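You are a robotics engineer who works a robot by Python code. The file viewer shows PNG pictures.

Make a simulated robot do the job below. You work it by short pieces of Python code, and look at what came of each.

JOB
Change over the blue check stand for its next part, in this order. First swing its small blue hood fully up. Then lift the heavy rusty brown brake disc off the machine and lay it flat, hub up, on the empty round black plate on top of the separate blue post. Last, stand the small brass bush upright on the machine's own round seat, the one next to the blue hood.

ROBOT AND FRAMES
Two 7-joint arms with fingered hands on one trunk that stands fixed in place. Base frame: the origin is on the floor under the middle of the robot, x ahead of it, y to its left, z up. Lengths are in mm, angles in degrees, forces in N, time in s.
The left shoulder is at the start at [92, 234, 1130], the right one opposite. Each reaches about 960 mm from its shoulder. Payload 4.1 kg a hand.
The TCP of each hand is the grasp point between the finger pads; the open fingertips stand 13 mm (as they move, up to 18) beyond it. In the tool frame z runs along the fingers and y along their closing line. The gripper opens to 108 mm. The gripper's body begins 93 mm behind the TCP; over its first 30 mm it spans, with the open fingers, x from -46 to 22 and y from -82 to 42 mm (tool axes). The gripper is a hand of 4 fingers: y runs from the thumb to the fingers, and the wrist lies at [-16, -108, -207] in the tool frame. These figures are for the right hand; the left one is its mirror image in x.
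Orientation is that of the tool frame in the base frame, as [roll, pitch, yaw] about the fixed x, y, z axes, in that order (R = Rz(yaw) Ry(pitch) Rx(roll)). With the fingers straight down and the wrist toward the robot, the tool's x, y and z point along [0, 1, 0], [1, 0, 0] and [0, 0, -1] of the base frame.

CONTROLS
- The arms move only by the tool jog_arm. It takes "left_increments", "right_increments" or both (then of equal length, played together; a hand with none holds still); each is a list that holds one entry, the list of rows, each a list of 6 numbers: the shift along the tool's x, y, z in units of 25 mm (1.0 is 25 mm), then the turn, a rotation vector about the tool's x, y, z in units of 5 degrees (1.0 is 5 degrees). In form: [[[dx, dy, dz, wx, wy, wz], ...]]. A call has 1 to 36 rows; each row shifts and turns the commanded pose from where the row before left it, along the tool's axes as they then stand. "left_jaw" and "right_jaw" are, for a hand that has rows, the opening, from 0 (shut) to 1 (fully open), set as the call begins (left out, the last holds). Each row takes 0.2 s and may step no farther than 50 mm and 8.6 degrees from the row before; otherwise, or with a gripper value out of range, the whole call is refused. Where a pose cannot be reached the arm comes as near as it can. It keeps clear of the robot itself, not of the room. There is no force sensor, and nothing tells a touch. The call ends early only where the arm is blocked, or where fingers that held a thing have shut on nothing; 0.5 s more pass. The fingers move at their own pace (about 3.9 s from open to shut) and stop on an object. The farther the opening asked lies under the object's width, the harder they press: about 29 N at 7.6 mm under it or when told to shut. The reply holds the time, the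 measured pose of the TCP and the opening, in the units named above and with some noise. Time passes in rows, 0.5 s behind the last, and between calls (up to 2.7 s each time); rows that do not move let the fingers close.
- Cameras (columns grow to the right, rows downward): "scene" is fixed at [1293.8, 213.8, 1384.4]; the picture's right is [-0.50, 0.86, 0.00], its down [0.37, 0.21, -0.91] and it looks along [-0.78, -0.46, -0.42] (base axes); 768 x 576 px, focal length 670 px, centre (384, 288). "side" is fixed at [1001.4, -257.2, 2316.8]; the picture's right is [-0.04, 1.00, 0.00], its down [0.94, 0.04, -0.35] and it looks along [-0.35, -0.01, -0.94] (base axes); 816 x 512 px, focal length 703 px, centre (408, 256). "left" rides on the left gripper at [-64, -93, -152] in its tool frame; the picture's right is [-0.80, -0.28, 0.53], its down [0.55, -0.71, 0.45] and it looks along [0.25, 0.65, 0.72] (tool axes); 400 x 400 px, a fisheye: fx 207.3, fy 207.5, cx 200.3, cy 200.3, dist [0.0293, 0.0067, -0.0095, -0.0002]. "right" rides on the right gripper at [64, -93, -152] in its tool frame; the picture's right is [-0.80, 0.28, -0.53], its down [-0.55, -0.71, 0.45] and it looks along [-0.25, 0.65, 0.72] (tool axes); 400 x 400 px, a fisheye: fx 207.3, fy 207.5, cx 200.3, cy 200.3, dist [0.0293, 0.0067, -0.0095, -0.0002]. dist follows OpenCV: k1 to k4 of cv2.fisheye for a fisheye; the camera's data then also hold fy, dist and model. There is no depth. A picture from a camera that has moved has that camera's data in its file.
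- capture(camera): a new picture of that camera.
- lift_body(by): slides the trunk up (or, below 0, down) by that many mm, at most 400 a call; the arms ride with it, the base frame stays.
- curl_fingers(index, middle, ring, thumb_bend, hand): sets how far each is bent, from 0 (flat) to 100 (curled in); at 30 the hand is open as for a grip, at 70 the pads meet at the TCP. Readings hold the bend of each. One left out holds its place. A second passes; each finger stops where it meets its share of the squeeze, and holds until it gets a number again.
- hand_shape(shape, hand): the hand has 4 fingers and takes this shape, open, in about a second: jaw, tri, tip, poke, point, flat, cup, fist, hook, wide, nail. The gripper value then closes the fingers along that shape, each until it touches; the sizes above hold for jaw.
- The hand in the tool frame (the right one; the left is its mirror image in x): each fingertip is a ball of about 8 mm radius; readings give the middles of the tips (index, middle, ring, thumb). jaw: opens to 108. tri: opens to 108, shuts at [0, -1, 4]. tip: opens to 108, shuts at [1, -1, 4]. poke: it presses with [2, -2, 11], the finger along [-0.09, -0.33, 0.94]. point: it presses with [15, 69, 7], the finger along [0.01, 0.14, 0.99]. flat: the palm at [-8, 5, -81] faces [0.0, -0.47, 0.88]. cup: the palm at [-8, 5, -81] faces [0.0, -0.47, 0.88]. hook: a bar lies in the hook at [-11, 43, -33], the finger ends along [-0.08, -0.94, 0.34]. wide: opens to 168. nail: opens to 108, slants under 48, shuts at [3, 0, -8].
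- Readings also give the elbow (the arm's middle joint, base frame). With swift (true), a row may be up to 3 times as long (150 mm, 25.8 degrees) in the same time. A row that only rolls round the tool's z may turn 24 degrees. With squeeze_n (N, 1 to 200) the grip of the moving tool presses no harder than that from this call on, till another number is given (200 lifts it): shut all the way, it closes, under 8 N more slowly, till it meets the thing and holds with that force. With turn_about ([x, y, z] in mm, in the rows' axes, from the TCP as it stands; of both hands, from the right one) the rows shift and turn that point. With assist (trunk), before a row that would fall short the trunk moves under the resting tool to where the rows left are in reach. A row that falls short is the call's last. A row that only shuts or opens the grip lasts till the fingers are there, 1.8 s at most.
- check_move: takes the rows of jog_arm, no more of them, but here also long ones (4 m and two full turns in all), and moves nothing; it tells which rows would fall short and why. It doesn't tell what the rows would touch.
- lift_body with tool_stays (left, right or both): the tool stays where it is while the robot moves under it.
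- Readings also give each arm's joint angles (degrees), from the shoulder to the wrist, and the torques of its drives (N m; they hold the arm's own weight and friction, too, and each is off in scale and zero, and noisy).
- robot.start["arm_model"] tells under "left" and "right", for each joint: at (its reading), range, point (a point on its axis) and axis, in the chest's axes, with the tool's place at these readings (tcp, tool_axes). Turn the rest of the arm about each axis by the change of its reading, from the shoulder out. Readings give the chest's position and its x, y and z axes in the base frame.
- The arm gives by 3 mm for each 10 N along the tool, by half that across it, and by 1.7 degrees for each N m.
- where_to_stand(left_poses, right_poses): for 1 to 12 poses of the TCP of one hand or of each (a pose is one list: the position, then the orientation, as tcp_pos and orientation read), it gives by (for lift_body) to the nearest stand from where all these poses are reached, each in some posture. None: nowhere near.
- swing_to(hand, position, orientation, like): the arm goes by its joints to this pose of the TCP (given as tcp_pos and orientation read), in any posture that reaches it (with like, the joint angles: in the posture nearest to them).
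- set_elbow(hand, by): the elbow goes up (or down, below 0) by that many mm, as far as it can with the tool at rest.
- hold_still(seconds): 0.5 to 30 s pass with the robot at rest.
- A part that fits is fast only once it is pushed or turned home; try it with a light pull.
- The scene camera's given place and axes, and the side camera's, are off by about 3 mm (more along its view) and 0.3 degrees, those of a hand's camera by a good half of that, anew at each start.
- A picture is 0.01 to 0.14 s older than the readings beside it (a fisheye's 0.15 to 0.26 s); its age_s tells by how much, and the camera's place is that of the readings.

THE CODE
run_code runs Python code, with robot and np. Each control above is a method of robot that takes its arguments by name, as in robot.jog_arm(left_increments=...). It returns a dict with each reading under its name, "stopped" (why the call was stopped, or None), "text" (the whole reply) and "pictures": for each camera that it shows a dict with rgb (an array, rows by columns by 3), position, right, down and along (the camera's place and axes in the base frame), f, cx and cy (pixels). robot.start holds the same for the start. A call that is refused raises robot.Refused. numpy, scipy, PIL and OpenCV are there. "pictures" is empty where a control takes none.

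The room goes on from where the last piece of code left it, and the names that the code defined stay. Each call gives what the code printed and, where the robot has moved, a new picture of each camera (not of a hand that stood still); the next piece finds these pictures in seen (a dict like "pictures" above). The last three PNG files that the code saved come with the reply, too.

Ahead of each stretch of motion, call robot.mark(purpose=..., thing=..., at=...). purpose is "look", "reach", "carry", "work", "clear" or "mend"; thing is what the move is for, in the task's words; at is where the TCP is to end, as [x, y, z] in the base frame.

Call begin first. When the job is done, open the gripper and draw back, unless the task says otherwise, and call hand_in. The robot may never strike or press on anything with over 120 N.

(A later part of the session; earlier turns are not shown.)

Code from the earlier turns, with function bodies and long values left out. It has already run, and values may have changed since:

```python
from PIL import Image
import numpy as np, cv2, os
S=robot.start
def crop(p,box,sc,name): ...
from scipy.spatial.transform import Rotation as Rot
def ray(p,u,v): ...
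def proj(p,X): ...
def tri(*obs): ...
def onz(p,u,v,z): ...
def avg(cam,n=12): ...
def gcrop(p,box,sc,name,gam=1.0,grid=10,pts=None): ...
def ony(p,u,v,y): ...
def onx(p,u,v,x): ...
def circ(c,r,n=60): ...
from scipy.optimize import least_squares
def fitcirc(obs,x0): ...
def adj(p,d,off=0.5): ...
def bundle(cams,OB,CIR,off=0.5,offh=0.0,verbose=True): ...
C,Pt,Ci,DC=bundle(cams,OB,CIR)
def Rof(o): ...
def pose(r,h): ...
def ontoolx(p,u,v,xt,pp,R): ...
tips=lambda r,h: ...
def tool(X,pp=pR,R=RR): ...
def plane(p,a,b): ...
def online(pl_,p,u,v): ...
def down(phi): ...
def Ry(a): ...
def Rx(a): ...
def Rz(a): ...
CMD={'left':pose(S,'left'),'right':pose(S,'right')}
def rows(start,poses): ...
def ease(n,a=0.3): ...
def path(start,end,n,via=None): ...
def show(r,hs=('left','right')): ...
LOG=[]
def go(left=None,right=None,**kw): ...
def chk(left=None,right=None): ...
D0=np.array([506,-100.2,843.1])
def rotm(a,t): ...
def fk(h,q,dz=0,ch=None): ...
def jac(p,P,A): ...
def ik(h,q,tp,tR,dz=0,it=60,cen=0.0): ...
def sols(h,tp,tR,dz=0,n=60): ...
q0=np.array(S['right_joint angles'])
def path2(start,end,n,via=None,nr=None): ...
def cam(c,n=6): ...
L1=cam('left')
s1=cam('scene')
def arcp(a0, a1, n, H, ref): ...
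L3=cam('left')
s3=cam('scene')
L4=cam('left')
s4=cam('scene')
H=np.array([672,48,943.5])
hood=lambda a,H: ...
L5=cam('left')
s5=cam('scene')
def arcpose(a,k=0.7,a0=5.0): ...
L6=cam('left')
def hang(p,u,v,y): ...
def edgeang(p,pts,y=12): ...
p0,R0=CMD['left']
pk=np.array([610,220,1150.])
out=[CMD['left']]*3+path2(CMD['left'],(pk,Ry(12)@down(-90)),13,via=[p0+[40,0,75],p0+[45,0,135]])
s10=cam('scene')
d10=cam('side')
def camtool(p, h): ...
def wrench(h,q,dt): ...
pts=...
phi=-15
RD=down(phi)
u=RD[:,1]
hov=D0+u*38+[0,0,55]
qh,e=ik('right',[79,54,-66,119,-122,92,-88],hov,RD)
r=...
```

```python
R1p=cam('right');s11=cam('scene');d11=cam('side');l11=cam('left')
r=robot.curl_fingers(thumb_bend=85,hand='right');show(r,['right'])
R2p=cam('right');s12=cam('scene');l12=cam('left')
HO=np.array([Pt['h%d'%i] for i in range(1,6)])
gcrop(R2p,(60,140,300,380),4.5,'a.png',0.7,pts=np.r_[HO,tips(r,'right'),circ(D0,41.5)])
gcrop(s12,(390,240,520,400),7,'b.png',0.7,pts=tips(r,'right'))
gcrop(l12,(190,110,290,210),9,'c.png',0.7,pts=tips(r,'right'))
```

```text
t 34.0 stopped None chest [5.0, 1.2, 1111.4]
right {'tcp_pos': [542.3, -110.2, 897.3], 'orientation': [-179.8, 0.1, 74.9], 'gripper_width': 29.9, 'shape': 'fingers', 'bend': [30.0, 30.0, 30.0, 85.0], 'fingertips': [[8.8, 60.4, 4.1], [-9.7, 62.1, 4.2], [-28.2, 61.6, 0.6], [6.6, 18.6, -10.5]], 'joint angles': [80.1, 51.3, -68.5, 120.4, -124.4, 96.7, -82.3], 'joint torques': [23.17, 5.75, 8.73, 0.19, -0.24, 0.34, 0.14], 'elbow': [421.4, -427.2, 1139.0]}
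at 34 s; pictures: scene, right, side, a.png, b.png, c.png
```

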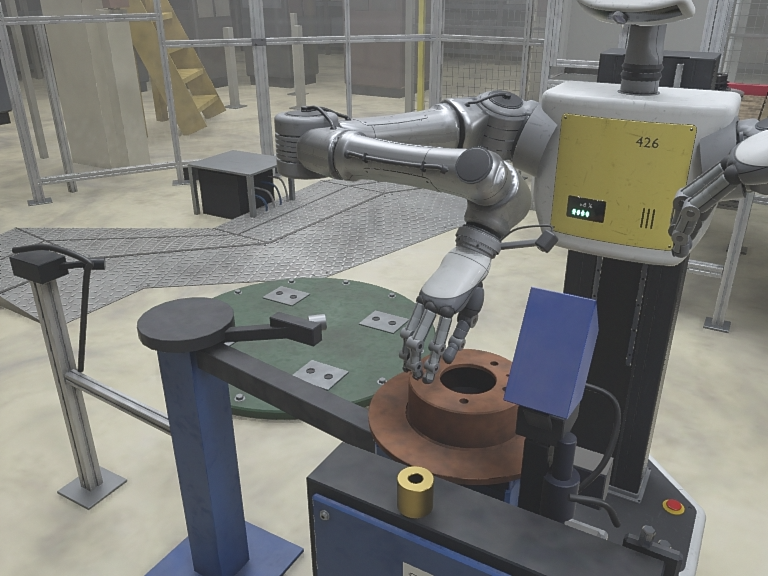

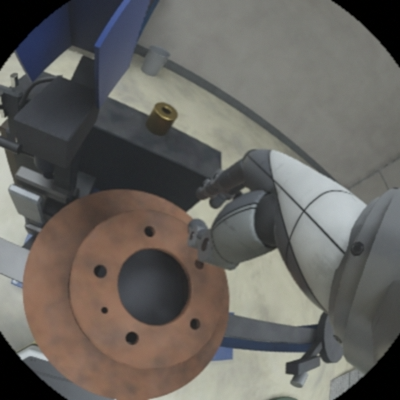

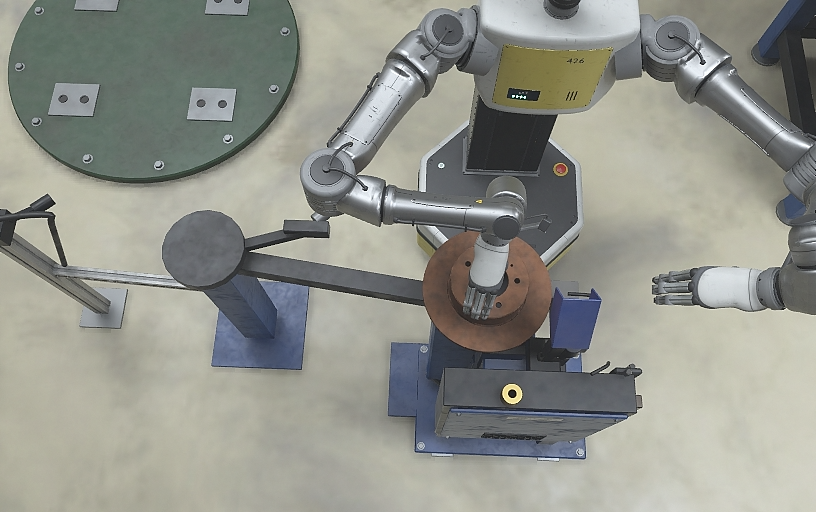

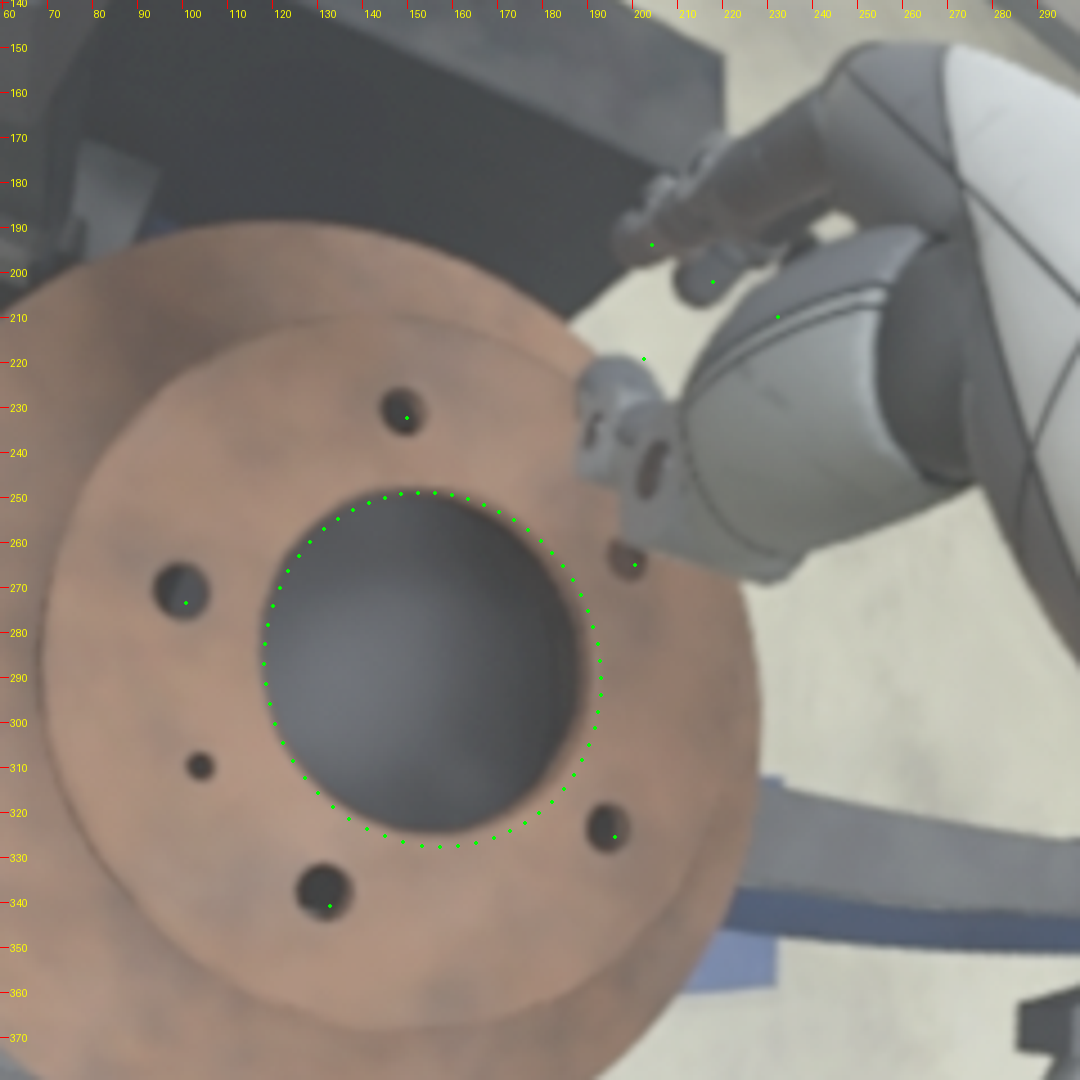

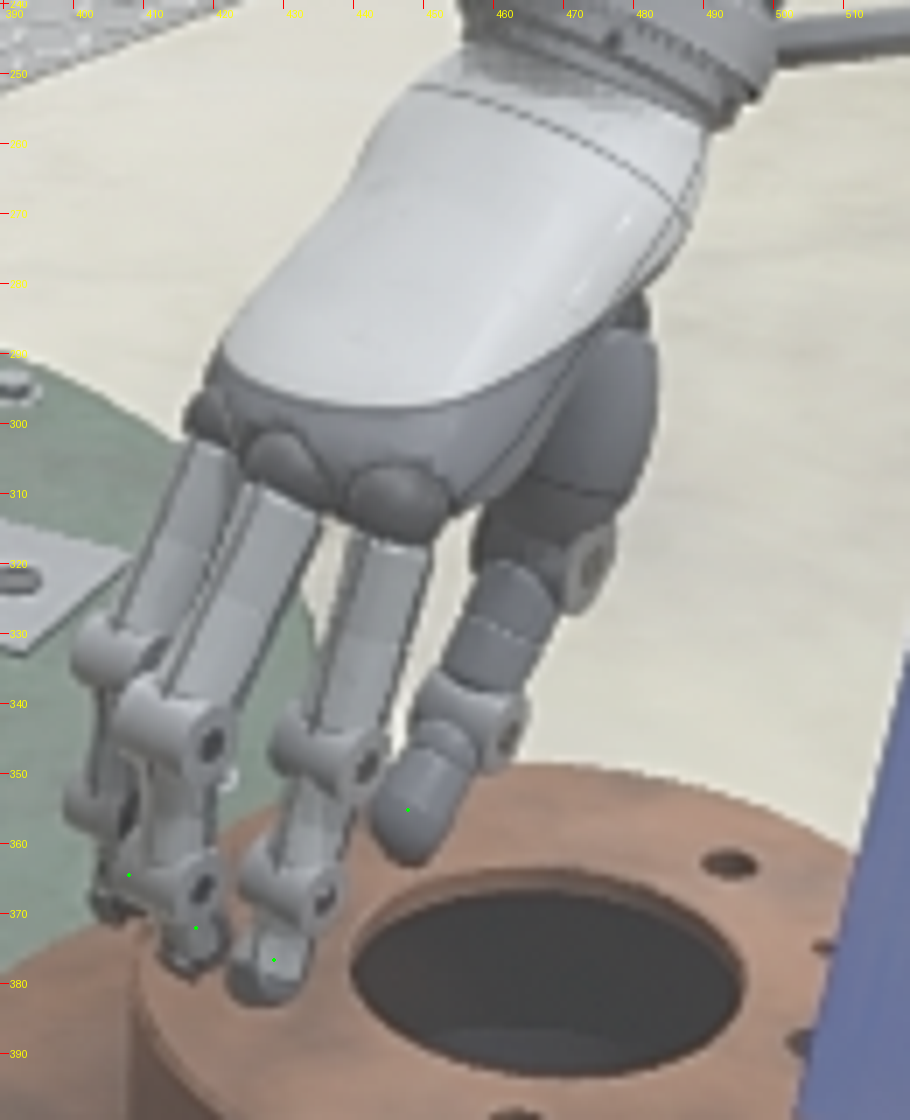

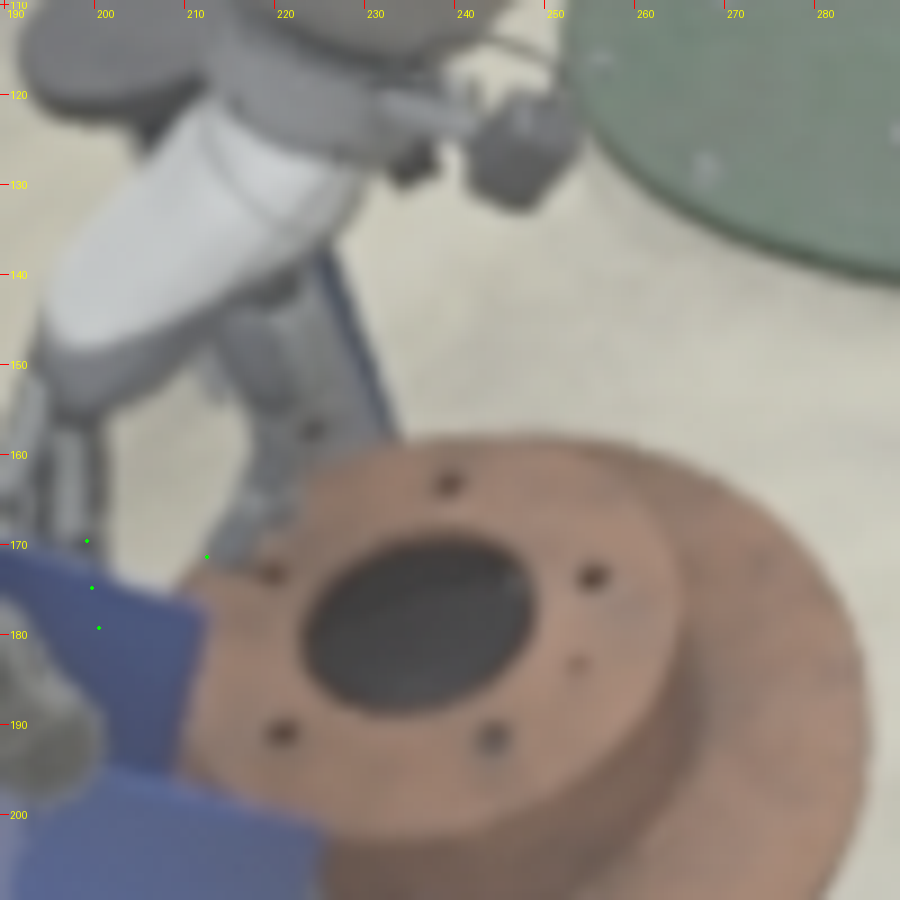

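```python
def handcam(h,pp,R,rgb=None):
    p0=S['pictures'][h];p_,R_=pose(S,h);q=dict(p0);M=R@R_.T
    q['position']=pp+M@(np.array(p0['position'])-p_)
    for k in('right','down','along'):q[k]=M@np.array(p0[k])
    if rgb is not None:q['rgb']=rgb
    return q
pp,Rt=pose(r,'right');print(pp,camtool(R2p,'right')[0],camtool(R1p,'right')[0])
pp=pp+[0,-1,-1.0]
hc=handcam('right',pp,Rt)
for k,a,b in[('IP',(191,235.5),(461.8,344.6)),('MCP',(204.5,243.8),(473.8,321)),('iDIP',(204.3,183.5),(435.8,368)),('iPIP',(215,175),(442,349))]:
    X,e=tri((hc,*a),(s12,*b));print(k,tool(X,pp,Rt),e)
for n,(u_,v_,xt) in {'IP':(461.8,344.6,15),'MCP':(473.8,321,16),'iPIP':(442,349,23),'iDIP':(435.8,368,19),'mPIP':(419.8,345.5,0),'mDIP':(418.3,366.3,-1),'rPIP':(411.5,333,-28),'rDIP':(408,356,-22)}.items():
    print(n,ontoolx(s12,u_,v_,xt,pp,Rt))
for n,(u_,v_,xt) in {'IP':(218.3,166,15),'MCP':(224.3,157.2,16),'tip':(214.5,170.5,6.6),'base':(224,139,5)}.items():
    print('L',n,ontoolx(l12,u_,v_,xt,pp,Rt))
```

```text
[ 542.3 -110.2  897.3] [ 543.9868702  -108.78993966  896.81408934] [ 544.05061531 -108.6672987   896.93622413]
IP [ 11.5  -7.8 -18.4] [0.9, 0.9]
MCP [ 13.9 -28.  -49.5] [0.1, 0.1]
iDIP [ 17.3  55.2 -12. ] [0.5, 0.5]
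iPIP [ 19.   45.4 -37.6] [0.1, 0.1]
IP [ 15.   -2.1 -22.9]
MCP [ 16.  -25.1 -51.4]
iPIP [ 23.   50.  -41.1]
iDIP [ 19.   56.6 -13.1]
mPIP [  0.   68.1 -44.5]
mDIP [ -1.   69.1 -12.5]
rPIP [-28.   54.  -46.7]
rDIP [-22.   66.9 -18.6]
L IP [ 15.   -4.5 -32.4]
L MCP [ 16.  -28.6 -57.4]
L tip [  6.6  12.1 -11.9]
L base [   5.   -43.3 -105.4]
at 34 s; pictures: none, as the robot has not moved
```

```python
def blob(p,u_,v_,rad):
    im=p['rgb'].astype(float);g=im[...,0]-im[...,2]
    for _ in range(3):
        yy,xx=np.mgrid[:g.shape[0],:g.shape[1]];d=np.hypot(xx-u_,yy-v_)
        bg=np.median(g[(d>rad)&(d<rad+2)]);w=np.clip((bg-g)/bg-0.25,0,.5)*(d<=rad)
        u_,v_=(w*xx).sum()/w.sum(),(w*yy).sum()/w.sum()
    return u_,v_
HL=HO-HO.mean(0);HL[:,2]=0;print(np.linalg.norm(HL,axis=1),np.degrees(np.arctan2(HL[:,1],HL[:,0])))
an=np.radians(18.1-72*np.arange(5));HL=60.1*np.c_[np.cos(an),np.sin(an),0*an]
def discfit(obsl,x0,flat=False):
    def res(x):
        R=Rot.from_euler('zyx',[x[3],0 if flat else x[4],0 if flat else x[5]],degrees=True).as_matrix()
        return np.concatenate([proj(p,x[:3]+R@HL[i])[0]-uv for p,i,uv in obsl])
    f=least_squares(res,x0);return f.x.round(1),np.abs(f.fun).max().round(2)
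hc=handcam('right',*CMD['right'],R2p['rgb'])
uv={0:(149,231),2:(194.5,323.5),3:(131.5,337.5),4:(99.5,271)}
ob=[(hc,i,np.array(blob(hc,*v,9))) for i,v in uv.items()];print([o[2].round(1) for o in ob])
print(discfit(ob,np.r_[D0,0,0,0],True),discfit(ob,np.r_[D0,0,0,0]))
def grip(Dtop,phi,beta=-8):
    R0=down(phi);R=R0@Rx(beta)
    # bore edge (lower corner) at tool (3,-8,-40); disc axis at lateral +10
    edge=np.array(Dtop,float)+R0@np.array([-7,40.9,6.5])
    return edge-R@np.array([3,-8,-40.]),R
g,Rg=grip(D0,-15);print(g,Rg.round(2))
D1=np.array([416,-787,843.1-772+727])
for ph2 in(-55,-70,-80):
    ps=[grip(D0,-15),grip(D0+[0,0,35],-15),grip(D0+[-10,-150,60],-22),grip((D0+D1)/2+[20,0,90],(ph2-15)/2),grip(D1+[0,0,70],ph2),grip(D1,ph2)]
    print(robot.check_move(right_increments=[rows(CMD['right'],ps)])['text'][:300])
```

```text
[60.46676023 60.15900977 60.18733545 60.39061371 59.79976963] [  18.36607284  -53.81543334 -125.75046491  162.11119426   90.25687662]
[array([148.5, 230.8]), array([194.6, 323.7]), array([131.2, 337.7]), array([ 99.9, 270.8])]
(array([ 507. , -100. ,  842.7,    0.1,    0. ,    0. ]), np.float64(0.45)) (array([507.1, -99.9, 842.6,  -0. ,   0.5,  -0.2]), np.float64(0.42))
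[ 555.94761557 -123.93618506  798.10266206] [[ 0.26  0.96  0.13]
 [ 0.97 -0.26 -0.04]
 [ 0.    0.14 -0.99]]
every row is in reach
right fingertips at the last pose, as now bent (base frame): [[482.0, -882.0, 758.0], [467.0, -894.0, 758.0], [451.0, -904.0, 762.0], [455.0, -847.0, 767.0]]
every row is in reach
right fingertips at the last pose, as now bent (base frame): [[455.0, -896.0, 758.0], [437.0, -903.0, 758.0], [420.0, -909.0, 762.0], [438.0, -855.0, 767.0]]
every row is in reach
right fingertips at the last pose, as now bent (base frame): [[435.0, -901.0, 758.0], [417.0, -905.0, 758.0], [399.0, -908.0, 762.0], [426.0, -858.0, 767.0]]
at 34 s; pictures: scene, side
```

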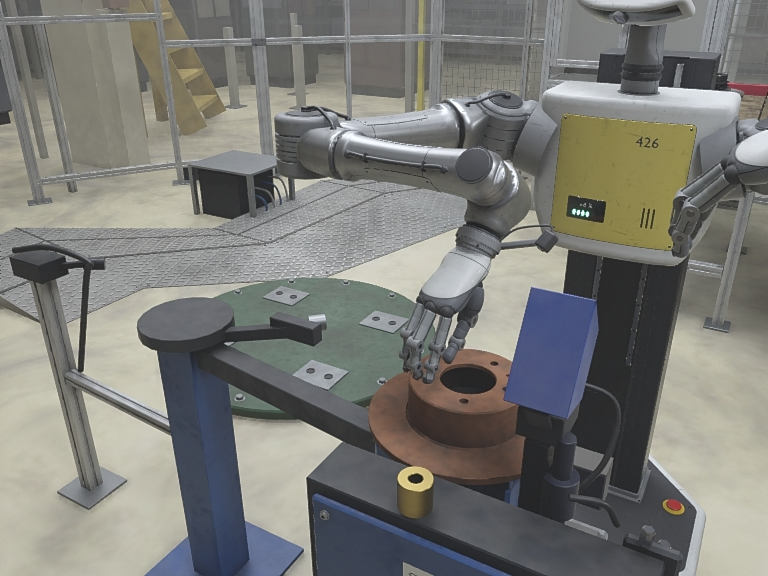

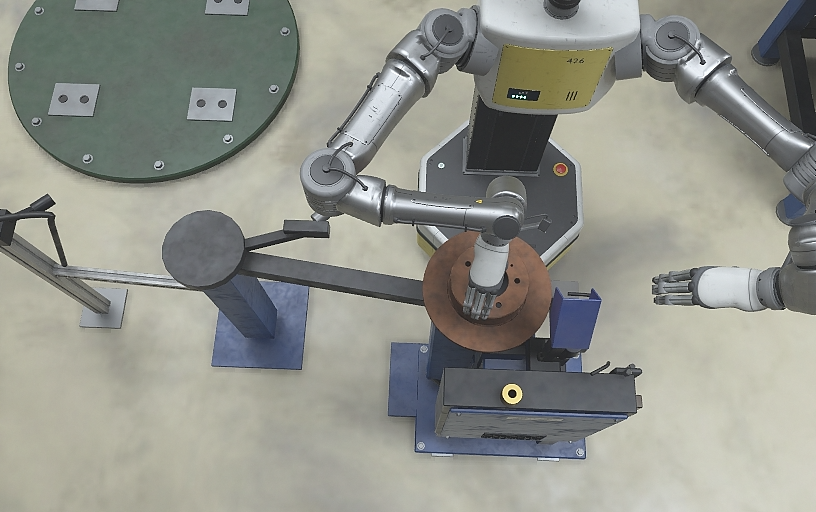

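```python
def grip(Dtop,phi,beta=-8):
    R0=down(phi);R=R0@Rx(beta)
    edge=np.array(Dtop,float)+R0@np.array([-7,40.9,6.5])
    return edge-R@np.array([3,-9.5,-40.]),R
Dc=np.array([506.7,-100,842.8])
g,Rg=grip(Dc,-15)
robot.mark(purpose='reach',thing='rusty brown brake disc',at=g.round().tolist())
r=robot.curl_fingers(thumb_bend=45,hand='right');print(r['right_fingertips'])
mid=g+[0,0,52]+u*3
r=go(right=path(CMD['right'],(mid,Rg),6,via=[mid+[0,0,28]]));print(mid,tips(r,'right').round(1))
```

```text
[[8.8, 60.4, 4.1], [-9.7, 62.1, 4.2], [-28.2, 61.6, 0.6], [-4.3, -40.3, 3.1]]
t 36.5 stopped None chest [5.0, 1.2, 1111.4]
right {'tcp_pos': [560.6, -126.1, 851.2], 'orientation': [172.2, -0.2, 75.0], 'gripper_width': 88.2, 'shape': 'fingers', 'bend': [30.0, 30.0, 30.0, 45.0], 'fingertips': [[8.8, 60.4, 4.1], [-9.7, 62.1, 4.2], [-28.2, 61.6, 0.6], [-4.0, -41.3, 3.2]], 'joint angles': [76.2, 50.7, -73.9, 122.8, -138.6, 95.5, -78.5], 'joint torques': [21.91, 5.61, 8.2, 0.51, -0.43, 0.24, 0.19], 'elbow': [419.8, -435.4, 1114.7]}
[ 560.9801813  -124.89709255  850.01142171] [[ 621.2 -133.2  855.4]
 [ 618.1 -151.6  855.4]
 [ 612.3 -169.2  858.9]
 [ 520.5 -119.5  842.4]]
at 37 s; pictures: scene, right, side
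```

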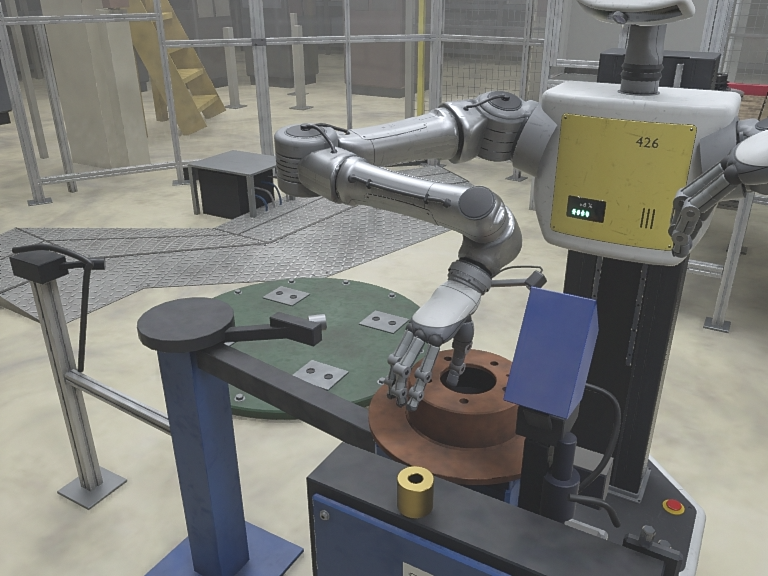

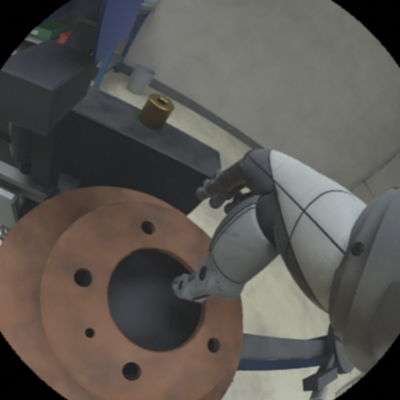

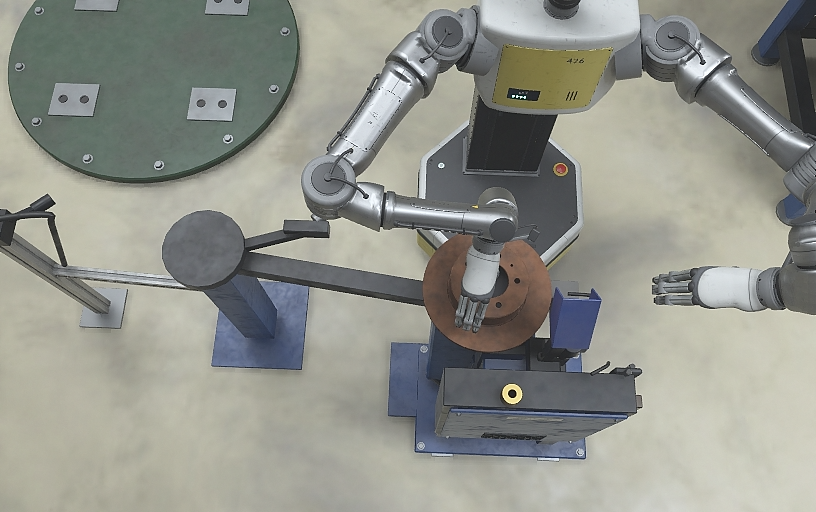

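```python
R3p=cam('right');pose3=CMD['right']
r=go(right=path(CMD['right'],(g,Rg),7,via=[g+[0,0,8]+u*3]));rfree=r
print(g,tips(r,'right').round(1))
assert not r['stopped'] and abs(r['right_tcp_pos'][2]-g[2])<3
r=robot.curl_fingers(index=70,middle=70,ring=70,thumb_bend=100,hand='right');show(r,['right']);LOG.append(r)
def rel(r,D=Dc):
    t=tips(r,'right')-D;return np.c_[np.hypot(t[:,0],t[:,1]),np.degrees(np.arctan2(t[:,1],t[:,0])),t[:,2]].round(1)
print(rel(r))
R4p=cam('right');s13=cam('scene');l13=cam('left')
gcrop(R4p,(60,100,320,360),4,'a.png',0.7)
gcrop(s13,(365,300,525,480),6.5,'b.png',0.7,pts=tips(r,'right'))
```

```text
t 38.4 stopped None chest [3.7, 2.0, 1111.1]
right {'tcp_pos': [558.8, -124.2, 809.7], 'orientation': [173.4, -0.3, 75.1], 'gripper_width': 87.0, 'shape': 'fingers', 'bend': [30.0, 30.0, 30.0, 45.0], 'fingertips': [[8.8, 60.4, 4.1], [-9.7, 62.1, 4.2], [-28.2, 61.6, 0.6], [-4.9, -40.6, 3.2]], 'joint angles': [72.7, 49.1, -76.5, 120.7, -142.3, 92.7, -77.6], 'joint torques': [10.41, 2.33, -0.86, 1.28, 1.64, -0.58, -0.04], 'elbow': [422.2, -432.1, 1090.5]}
[ 558.08240382 -124.12063541  798.01142171] [[ 619.5 -131.3  812.6]
 [ 616.4 -149.6  812.6]
 [ 610.7 -167.2  816. ]
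 [ 518.9 -118.6  801.8]]
Traceback (most recent call last):
  File "code30", line 5, in <module>
    assert not r['stopped'] and abs(r['right_tcp_pos'][2]-g[2])<3
           ^^^^^^^^^^^^^^^^^^^^^^^^^^^^^^^^^^^^^^^^^^^^^^^^^^^^^^
AssertionError
at 38 s; pictures: scene, right, side
```

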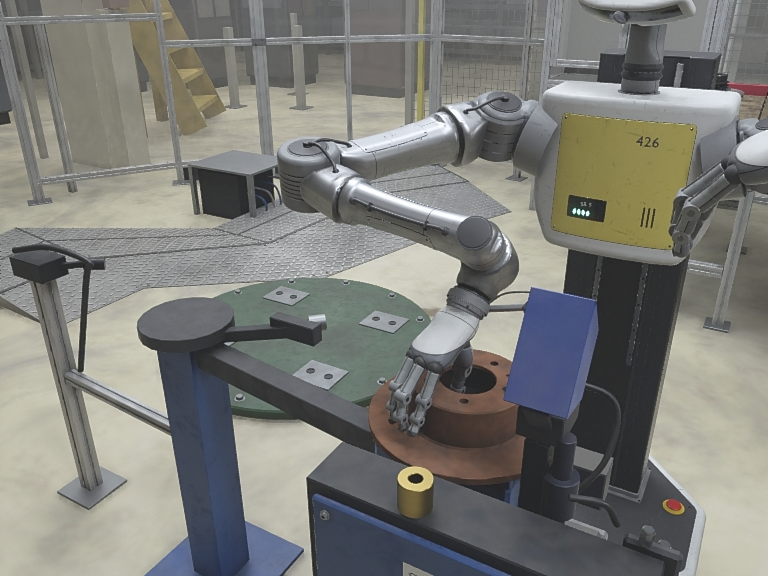

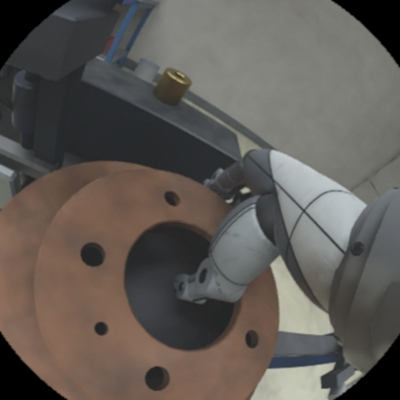

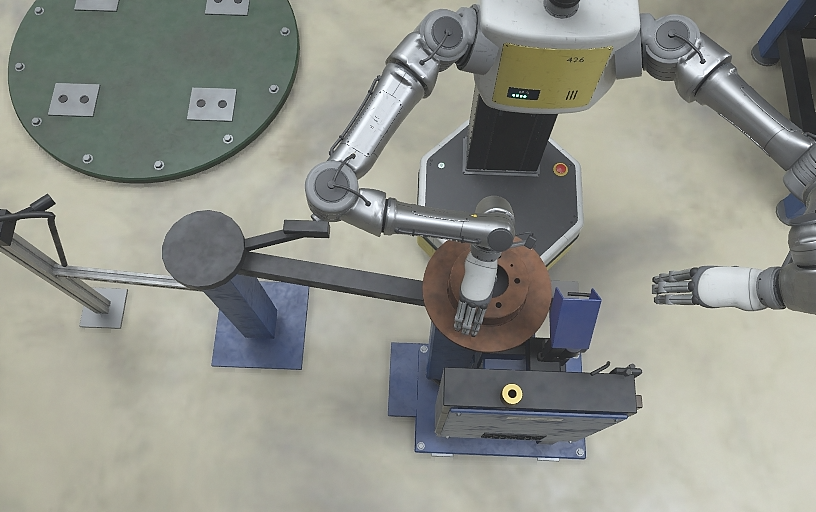

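```python
q=r['right_joint angles'];dt=np.array(r['right_joint torques'])-[21.9,5.4,8.1,0.9,-0.43,0.24,0.19]
p,R,P,A=fk('right',q);J=np.c_[np.cross(A,p-P)/1000,A];w=np.array([1,1,1,1,3,3,6.])
W=np.linalg.lstsq(J*w[:,None],dt*w,rcond=None)[0];print(W.round(2),(J@W-dt).round(2))
F,M=W[:3],W[3:];print('line through',(R.T@np.cross(F,M)/(F@F)*1000).round(),R.T@F)
for nm_,t in zip('imrt',r['right_fingertips']):
    Jt=np.cross(A,p+R@np.array(t)-P)/1000;f=np.linalg.lstsq(Jt*w[:,None],dt*w,rcond=None)[0];print(nm_,f.round(1),(Jt@f-dt).round(2))
R4p=cam('right');s13=cam('scene');l13=cam('left')
gcrop(R4p,(100,140,320,370),5,'a.png',0.5)
gcrop(s13,(365,300,525,480),6.5,'b.png',0.5,pts=tips(r,'right'))
def stretch(p,box,sc,lo,hi):
    a=np.clip((p['rgb'].astype(float)-lo)/(hi-lo),0,1)*255
    im=Image.fromarray(a.astype(np.uint8)).crop(box);return im.resize((400,400),Image.BICUBIC)
ims=[stretch(s10,(432,345,502,415),1,10,70),stretch(L5,(212,85,282,155),1,10,70),stretch(L3,(225,135,295,205),1,10,70),stretch(L6,(230,137,300,207),1,10,100),stretch(R2p,(105,240,205,340),1,10,110),stretch(d10,(455,245,525,315),1,10,120)]
M_=Image.new('RGB',(1200,800))
for i,im in enumerate(ims):M_.paste(im,(400*(i%3),400*(i//3)))
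M_.save('c.png')
```

```text
[ -3.26  -0.47 -24.75   0.42  -0.78   0.39] [-0.1  -0.01  0.12  0.01 -0.    0.01 -0.  ]
line through [-22. -26.  -8.] [-1.42148841 -5.89235816 24.21716721]
i [  3.4   1.3 -23. ] [ 0.66  0.23  0.98 -1.9   0.45 -0.09 -0.13]
m [  3.1   0.5 -23. ] [ 0.5   0.51  1.1  -1.87  0.49 -0.19  0.13]
r [  2.6  -0.4 -22.6] [ 0.53  0.82  1.35 -1.82  0.46 -0.27  0.39]
t [ -3.7   1.7 -25.1] [-0.04 -0.62  0.07 -0.02 -0.04  0.21  0.04]
at 38 s; pictures: a.png, b.png, c.png
```

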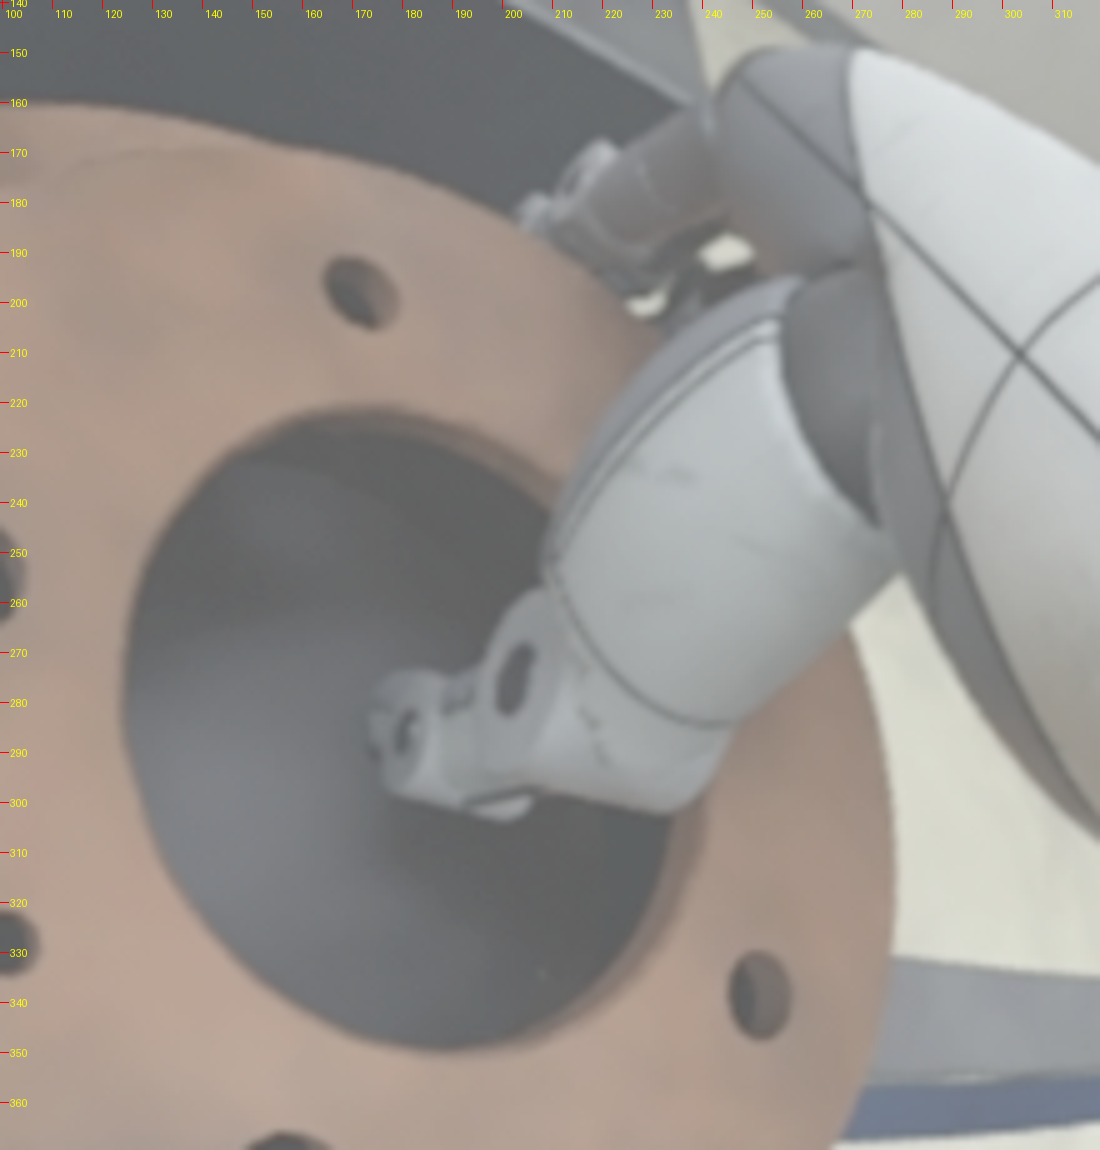

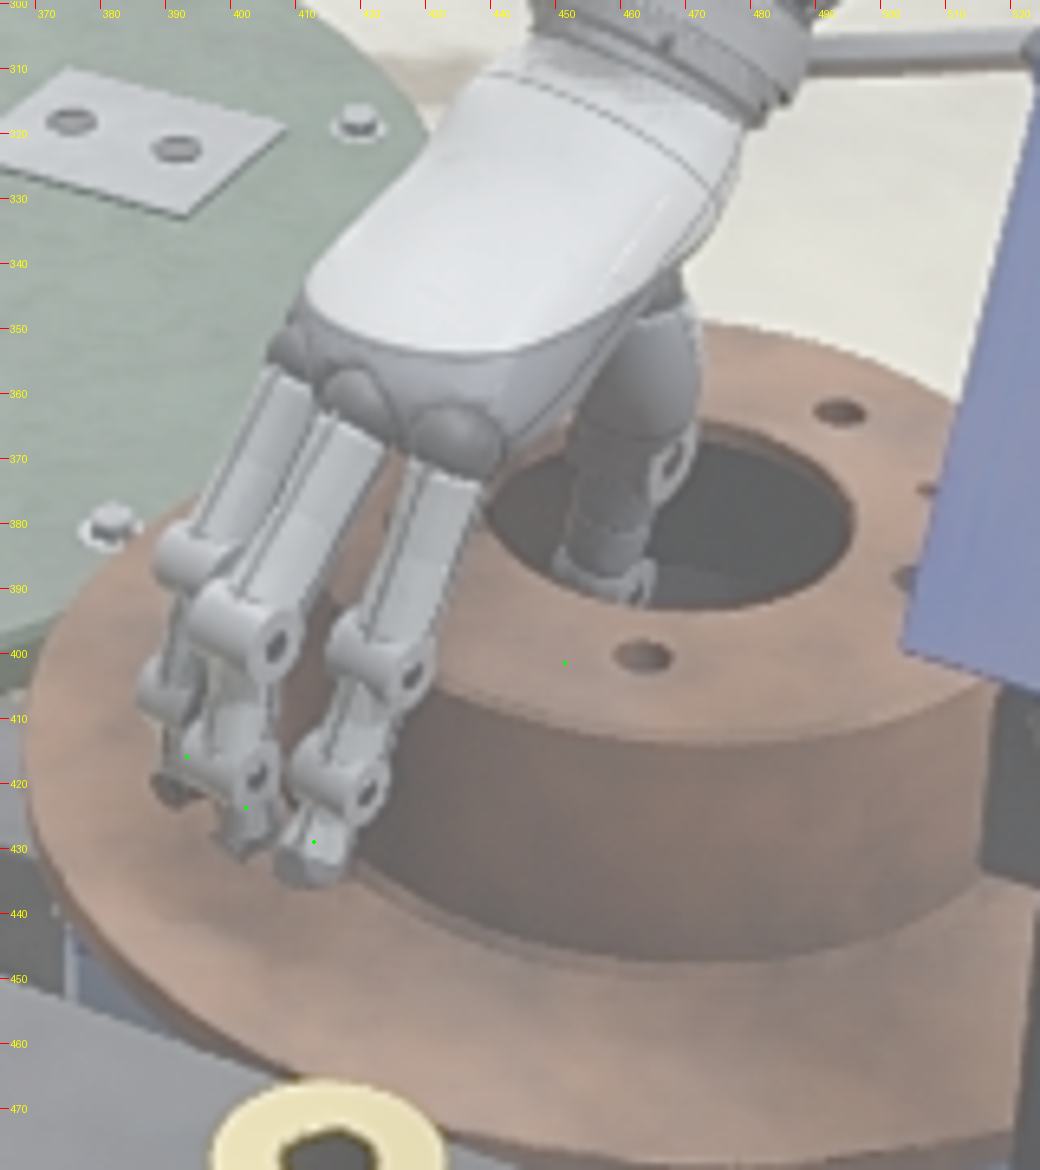

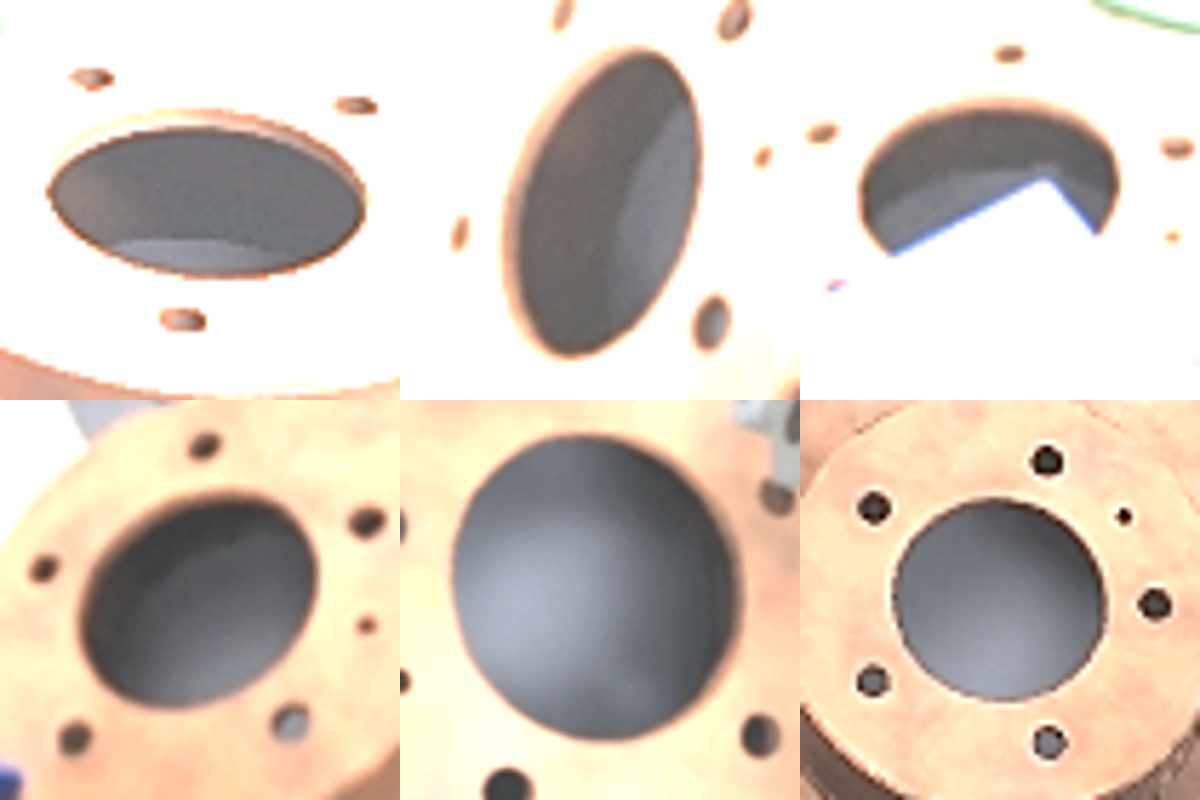

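```python
seatobs=[(s10,452,387.5),(s10,462,386.5),(s10,474,388),(L5,212+218*.175,85+240*.175),(L5,212+240*.175,85+165*.175),(L5,212+280*.175,85+105*.175),(L3,225+100*.175,135+195*.175),(L3,225+200*.175,135+172*.175),(L6,230+170*.175,137+177*.175),(L6,230+260*.175,137+135*.175),(R4p,147,231),(R4p,170,236),(R4p,190,247)]
print(fitcirc(seatobs,[506,-100,790,55]))
robot.mark(purpose='mend',thing='rusty brown brake disc',at=g.round().tolist())
r=go(right=path(CMD['right'],(g+[0,0,14]-u*9,Rg),4,via=[g+[0,0,16]]))
r=robot.curl_fingers(thumb_bend=78,hand='right');show(r,['right']);print(rel(r))
R5p=cam('right');s14=cam('scene')
gcrop(R5p,(100,140,320,370),5,'a.png',0.5)
gcrop(s14,(365,300,525,480),6.5,'b.png',0.5,pts=np.r_[HO,tips(r,'right')])
```

```text
(array([ 509. , -102.7,  788.2,   60.1]), array([-1.5,  0.2,  0.1, -1.7,  1.8,  3.1,  0.4, -1. , -2.7,  0.4, -0.3, -0.1,  1.3]))
t 39.6 stopped None chest [4.7, 0.3, 1112.0]
right {'tcp_pos': [549.3, -123.0, 813.6], 'orientation': [172.4, -0.1, 75.0], 'gripper_width': 110.1, 'shape': 'fingers', 'bend': [29.0, 30.0, 30.0, 33.0], 'fingertips': [[8.8, 61.7, 2.9], [-9.7, 62.1, 4.2], [-28.2, 61.6, 0.6], [-6.6, -61.7, 0.6]], 'joint angles': [73.1, 48.7, -76.7, 123.1, -143.2, 95.4, -75.7], 'joint torques': [21.84, 5.41, 7.73, 2.12, -0.11, 0.25, 0.17], 'elbow': [420.3, -426.9, 1088.8]}
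t 40.9 stopped None chest [4.4, 0.3, 1112.0]
right {'tcp_pos': [549.0, -123.1, 813.7], 'orientation': [172.3, 0.0, 74.9], 'gripper_width': 41.1, 'shape': 'fingers', 'bend': [29.0, 30.0, 30.0, 79.0], 'fingertips': [[9.0, 63.1, 3.2], [-9.7, 62.1, 4.2], [-28.2, 61.6, 0.6], [3.6, 6.9, -4.6]], 'joint angles': [73.1, 48.7, -76.7, 123.2, -143.2, 95.4, -75.7], 'joint torques': [22.77, 6.06, 8.85, 0.9, -0.75, 0.47, 0.2], 'elbow': [420.3, -426.9, 1088.8]}
Traceback (most recent call last):
  File "code32", line 6, in <module>
    r=robot.curl_fingers(thumb_bend=78,hand='right');show(r,['right']);print(rel(r))
                                                                             ^^^
NameError: name 'rel' is not defined
at 41 s; pictures: scene, right, side
```

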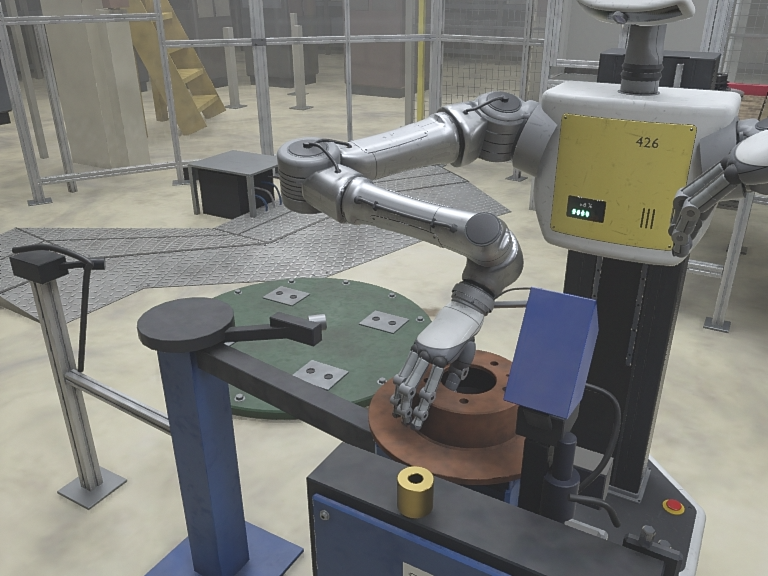

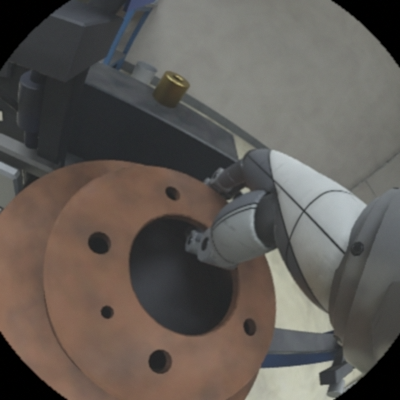

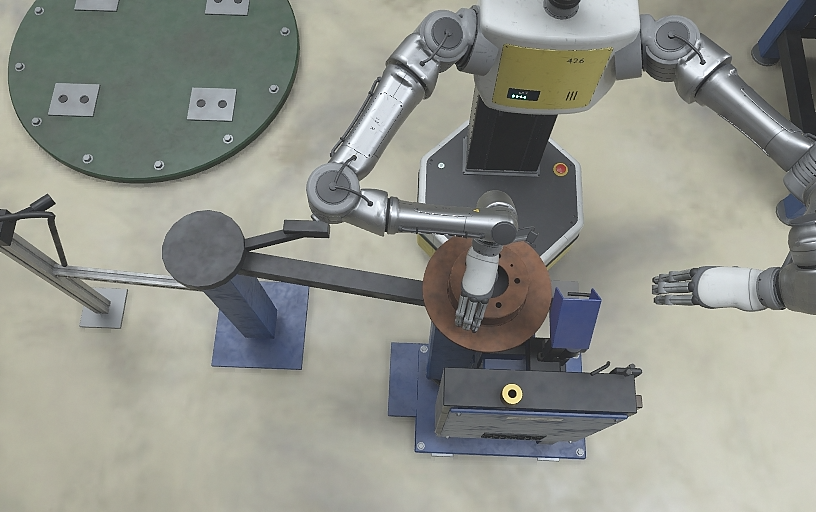

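```python
def rel(r,D=Dc):
    t=tips(r,'right')-D;return np.c_[np.hypot(t[:,0],t[:,1]),np.degrees(np.arctan2(t[:,1],t[:,0])),t[:,2]].round(1)
print(rel(r))
R5p=cam('right');s14=cam('scene');d14=cam('side');l14=cam('left')
def holes(p,x,idx,rad):
    R=Rot.from_euler('zyx',x[3:],degrees=True).as_matrix()
    return [(p,i,np.array(blob(p,*proj(p,x[:3]+R@HL[i])[0],rad))) for i in idx]
x0=np.r_[Dc,0,0,0]
print('before',discfit(holes(s10,x0,[0,1,2,3],6)+holes(d10,x0,range(5),4.5),x0))
print('now',discfit(holes(s14,x0,[0,3],6)+holes(d14,x0,[0,4],4.5),x0,True))
hc=handcam('right',*CMD['right'],R5p['rgb']);print('hand',discfit(holes(hc,x0,[0,2,3,4],14),x0))
gcrop(R5p,(100,140,320,370),5,'a.png',0.5)
gcrop(s14,(365,300,525,480),6.5,'b.png',0.5,pts=np.r_[HO,tips(r,'right')])
```

```text
[[109.8 -16.3 -23.8]
 [111.  -26.  -24.9]
 [115.  -35.2 -21.4]
 [ 53.6 -23.3 -23.6]]
before (array([506.1, -99.6, 842.8,   0.1,   0.2,  -0.8]), np.float64(0.3))
now (array([506. , -99.3, 842.7,  -0.1,   0. ,   0. ]), np.float64(0.21))
hand (array([507.4, -99.6, 841.8,   0. ,  -0.3,  -0.3]), np.float64(0.66))
at 41 s; pictures: a.png, b.png
```

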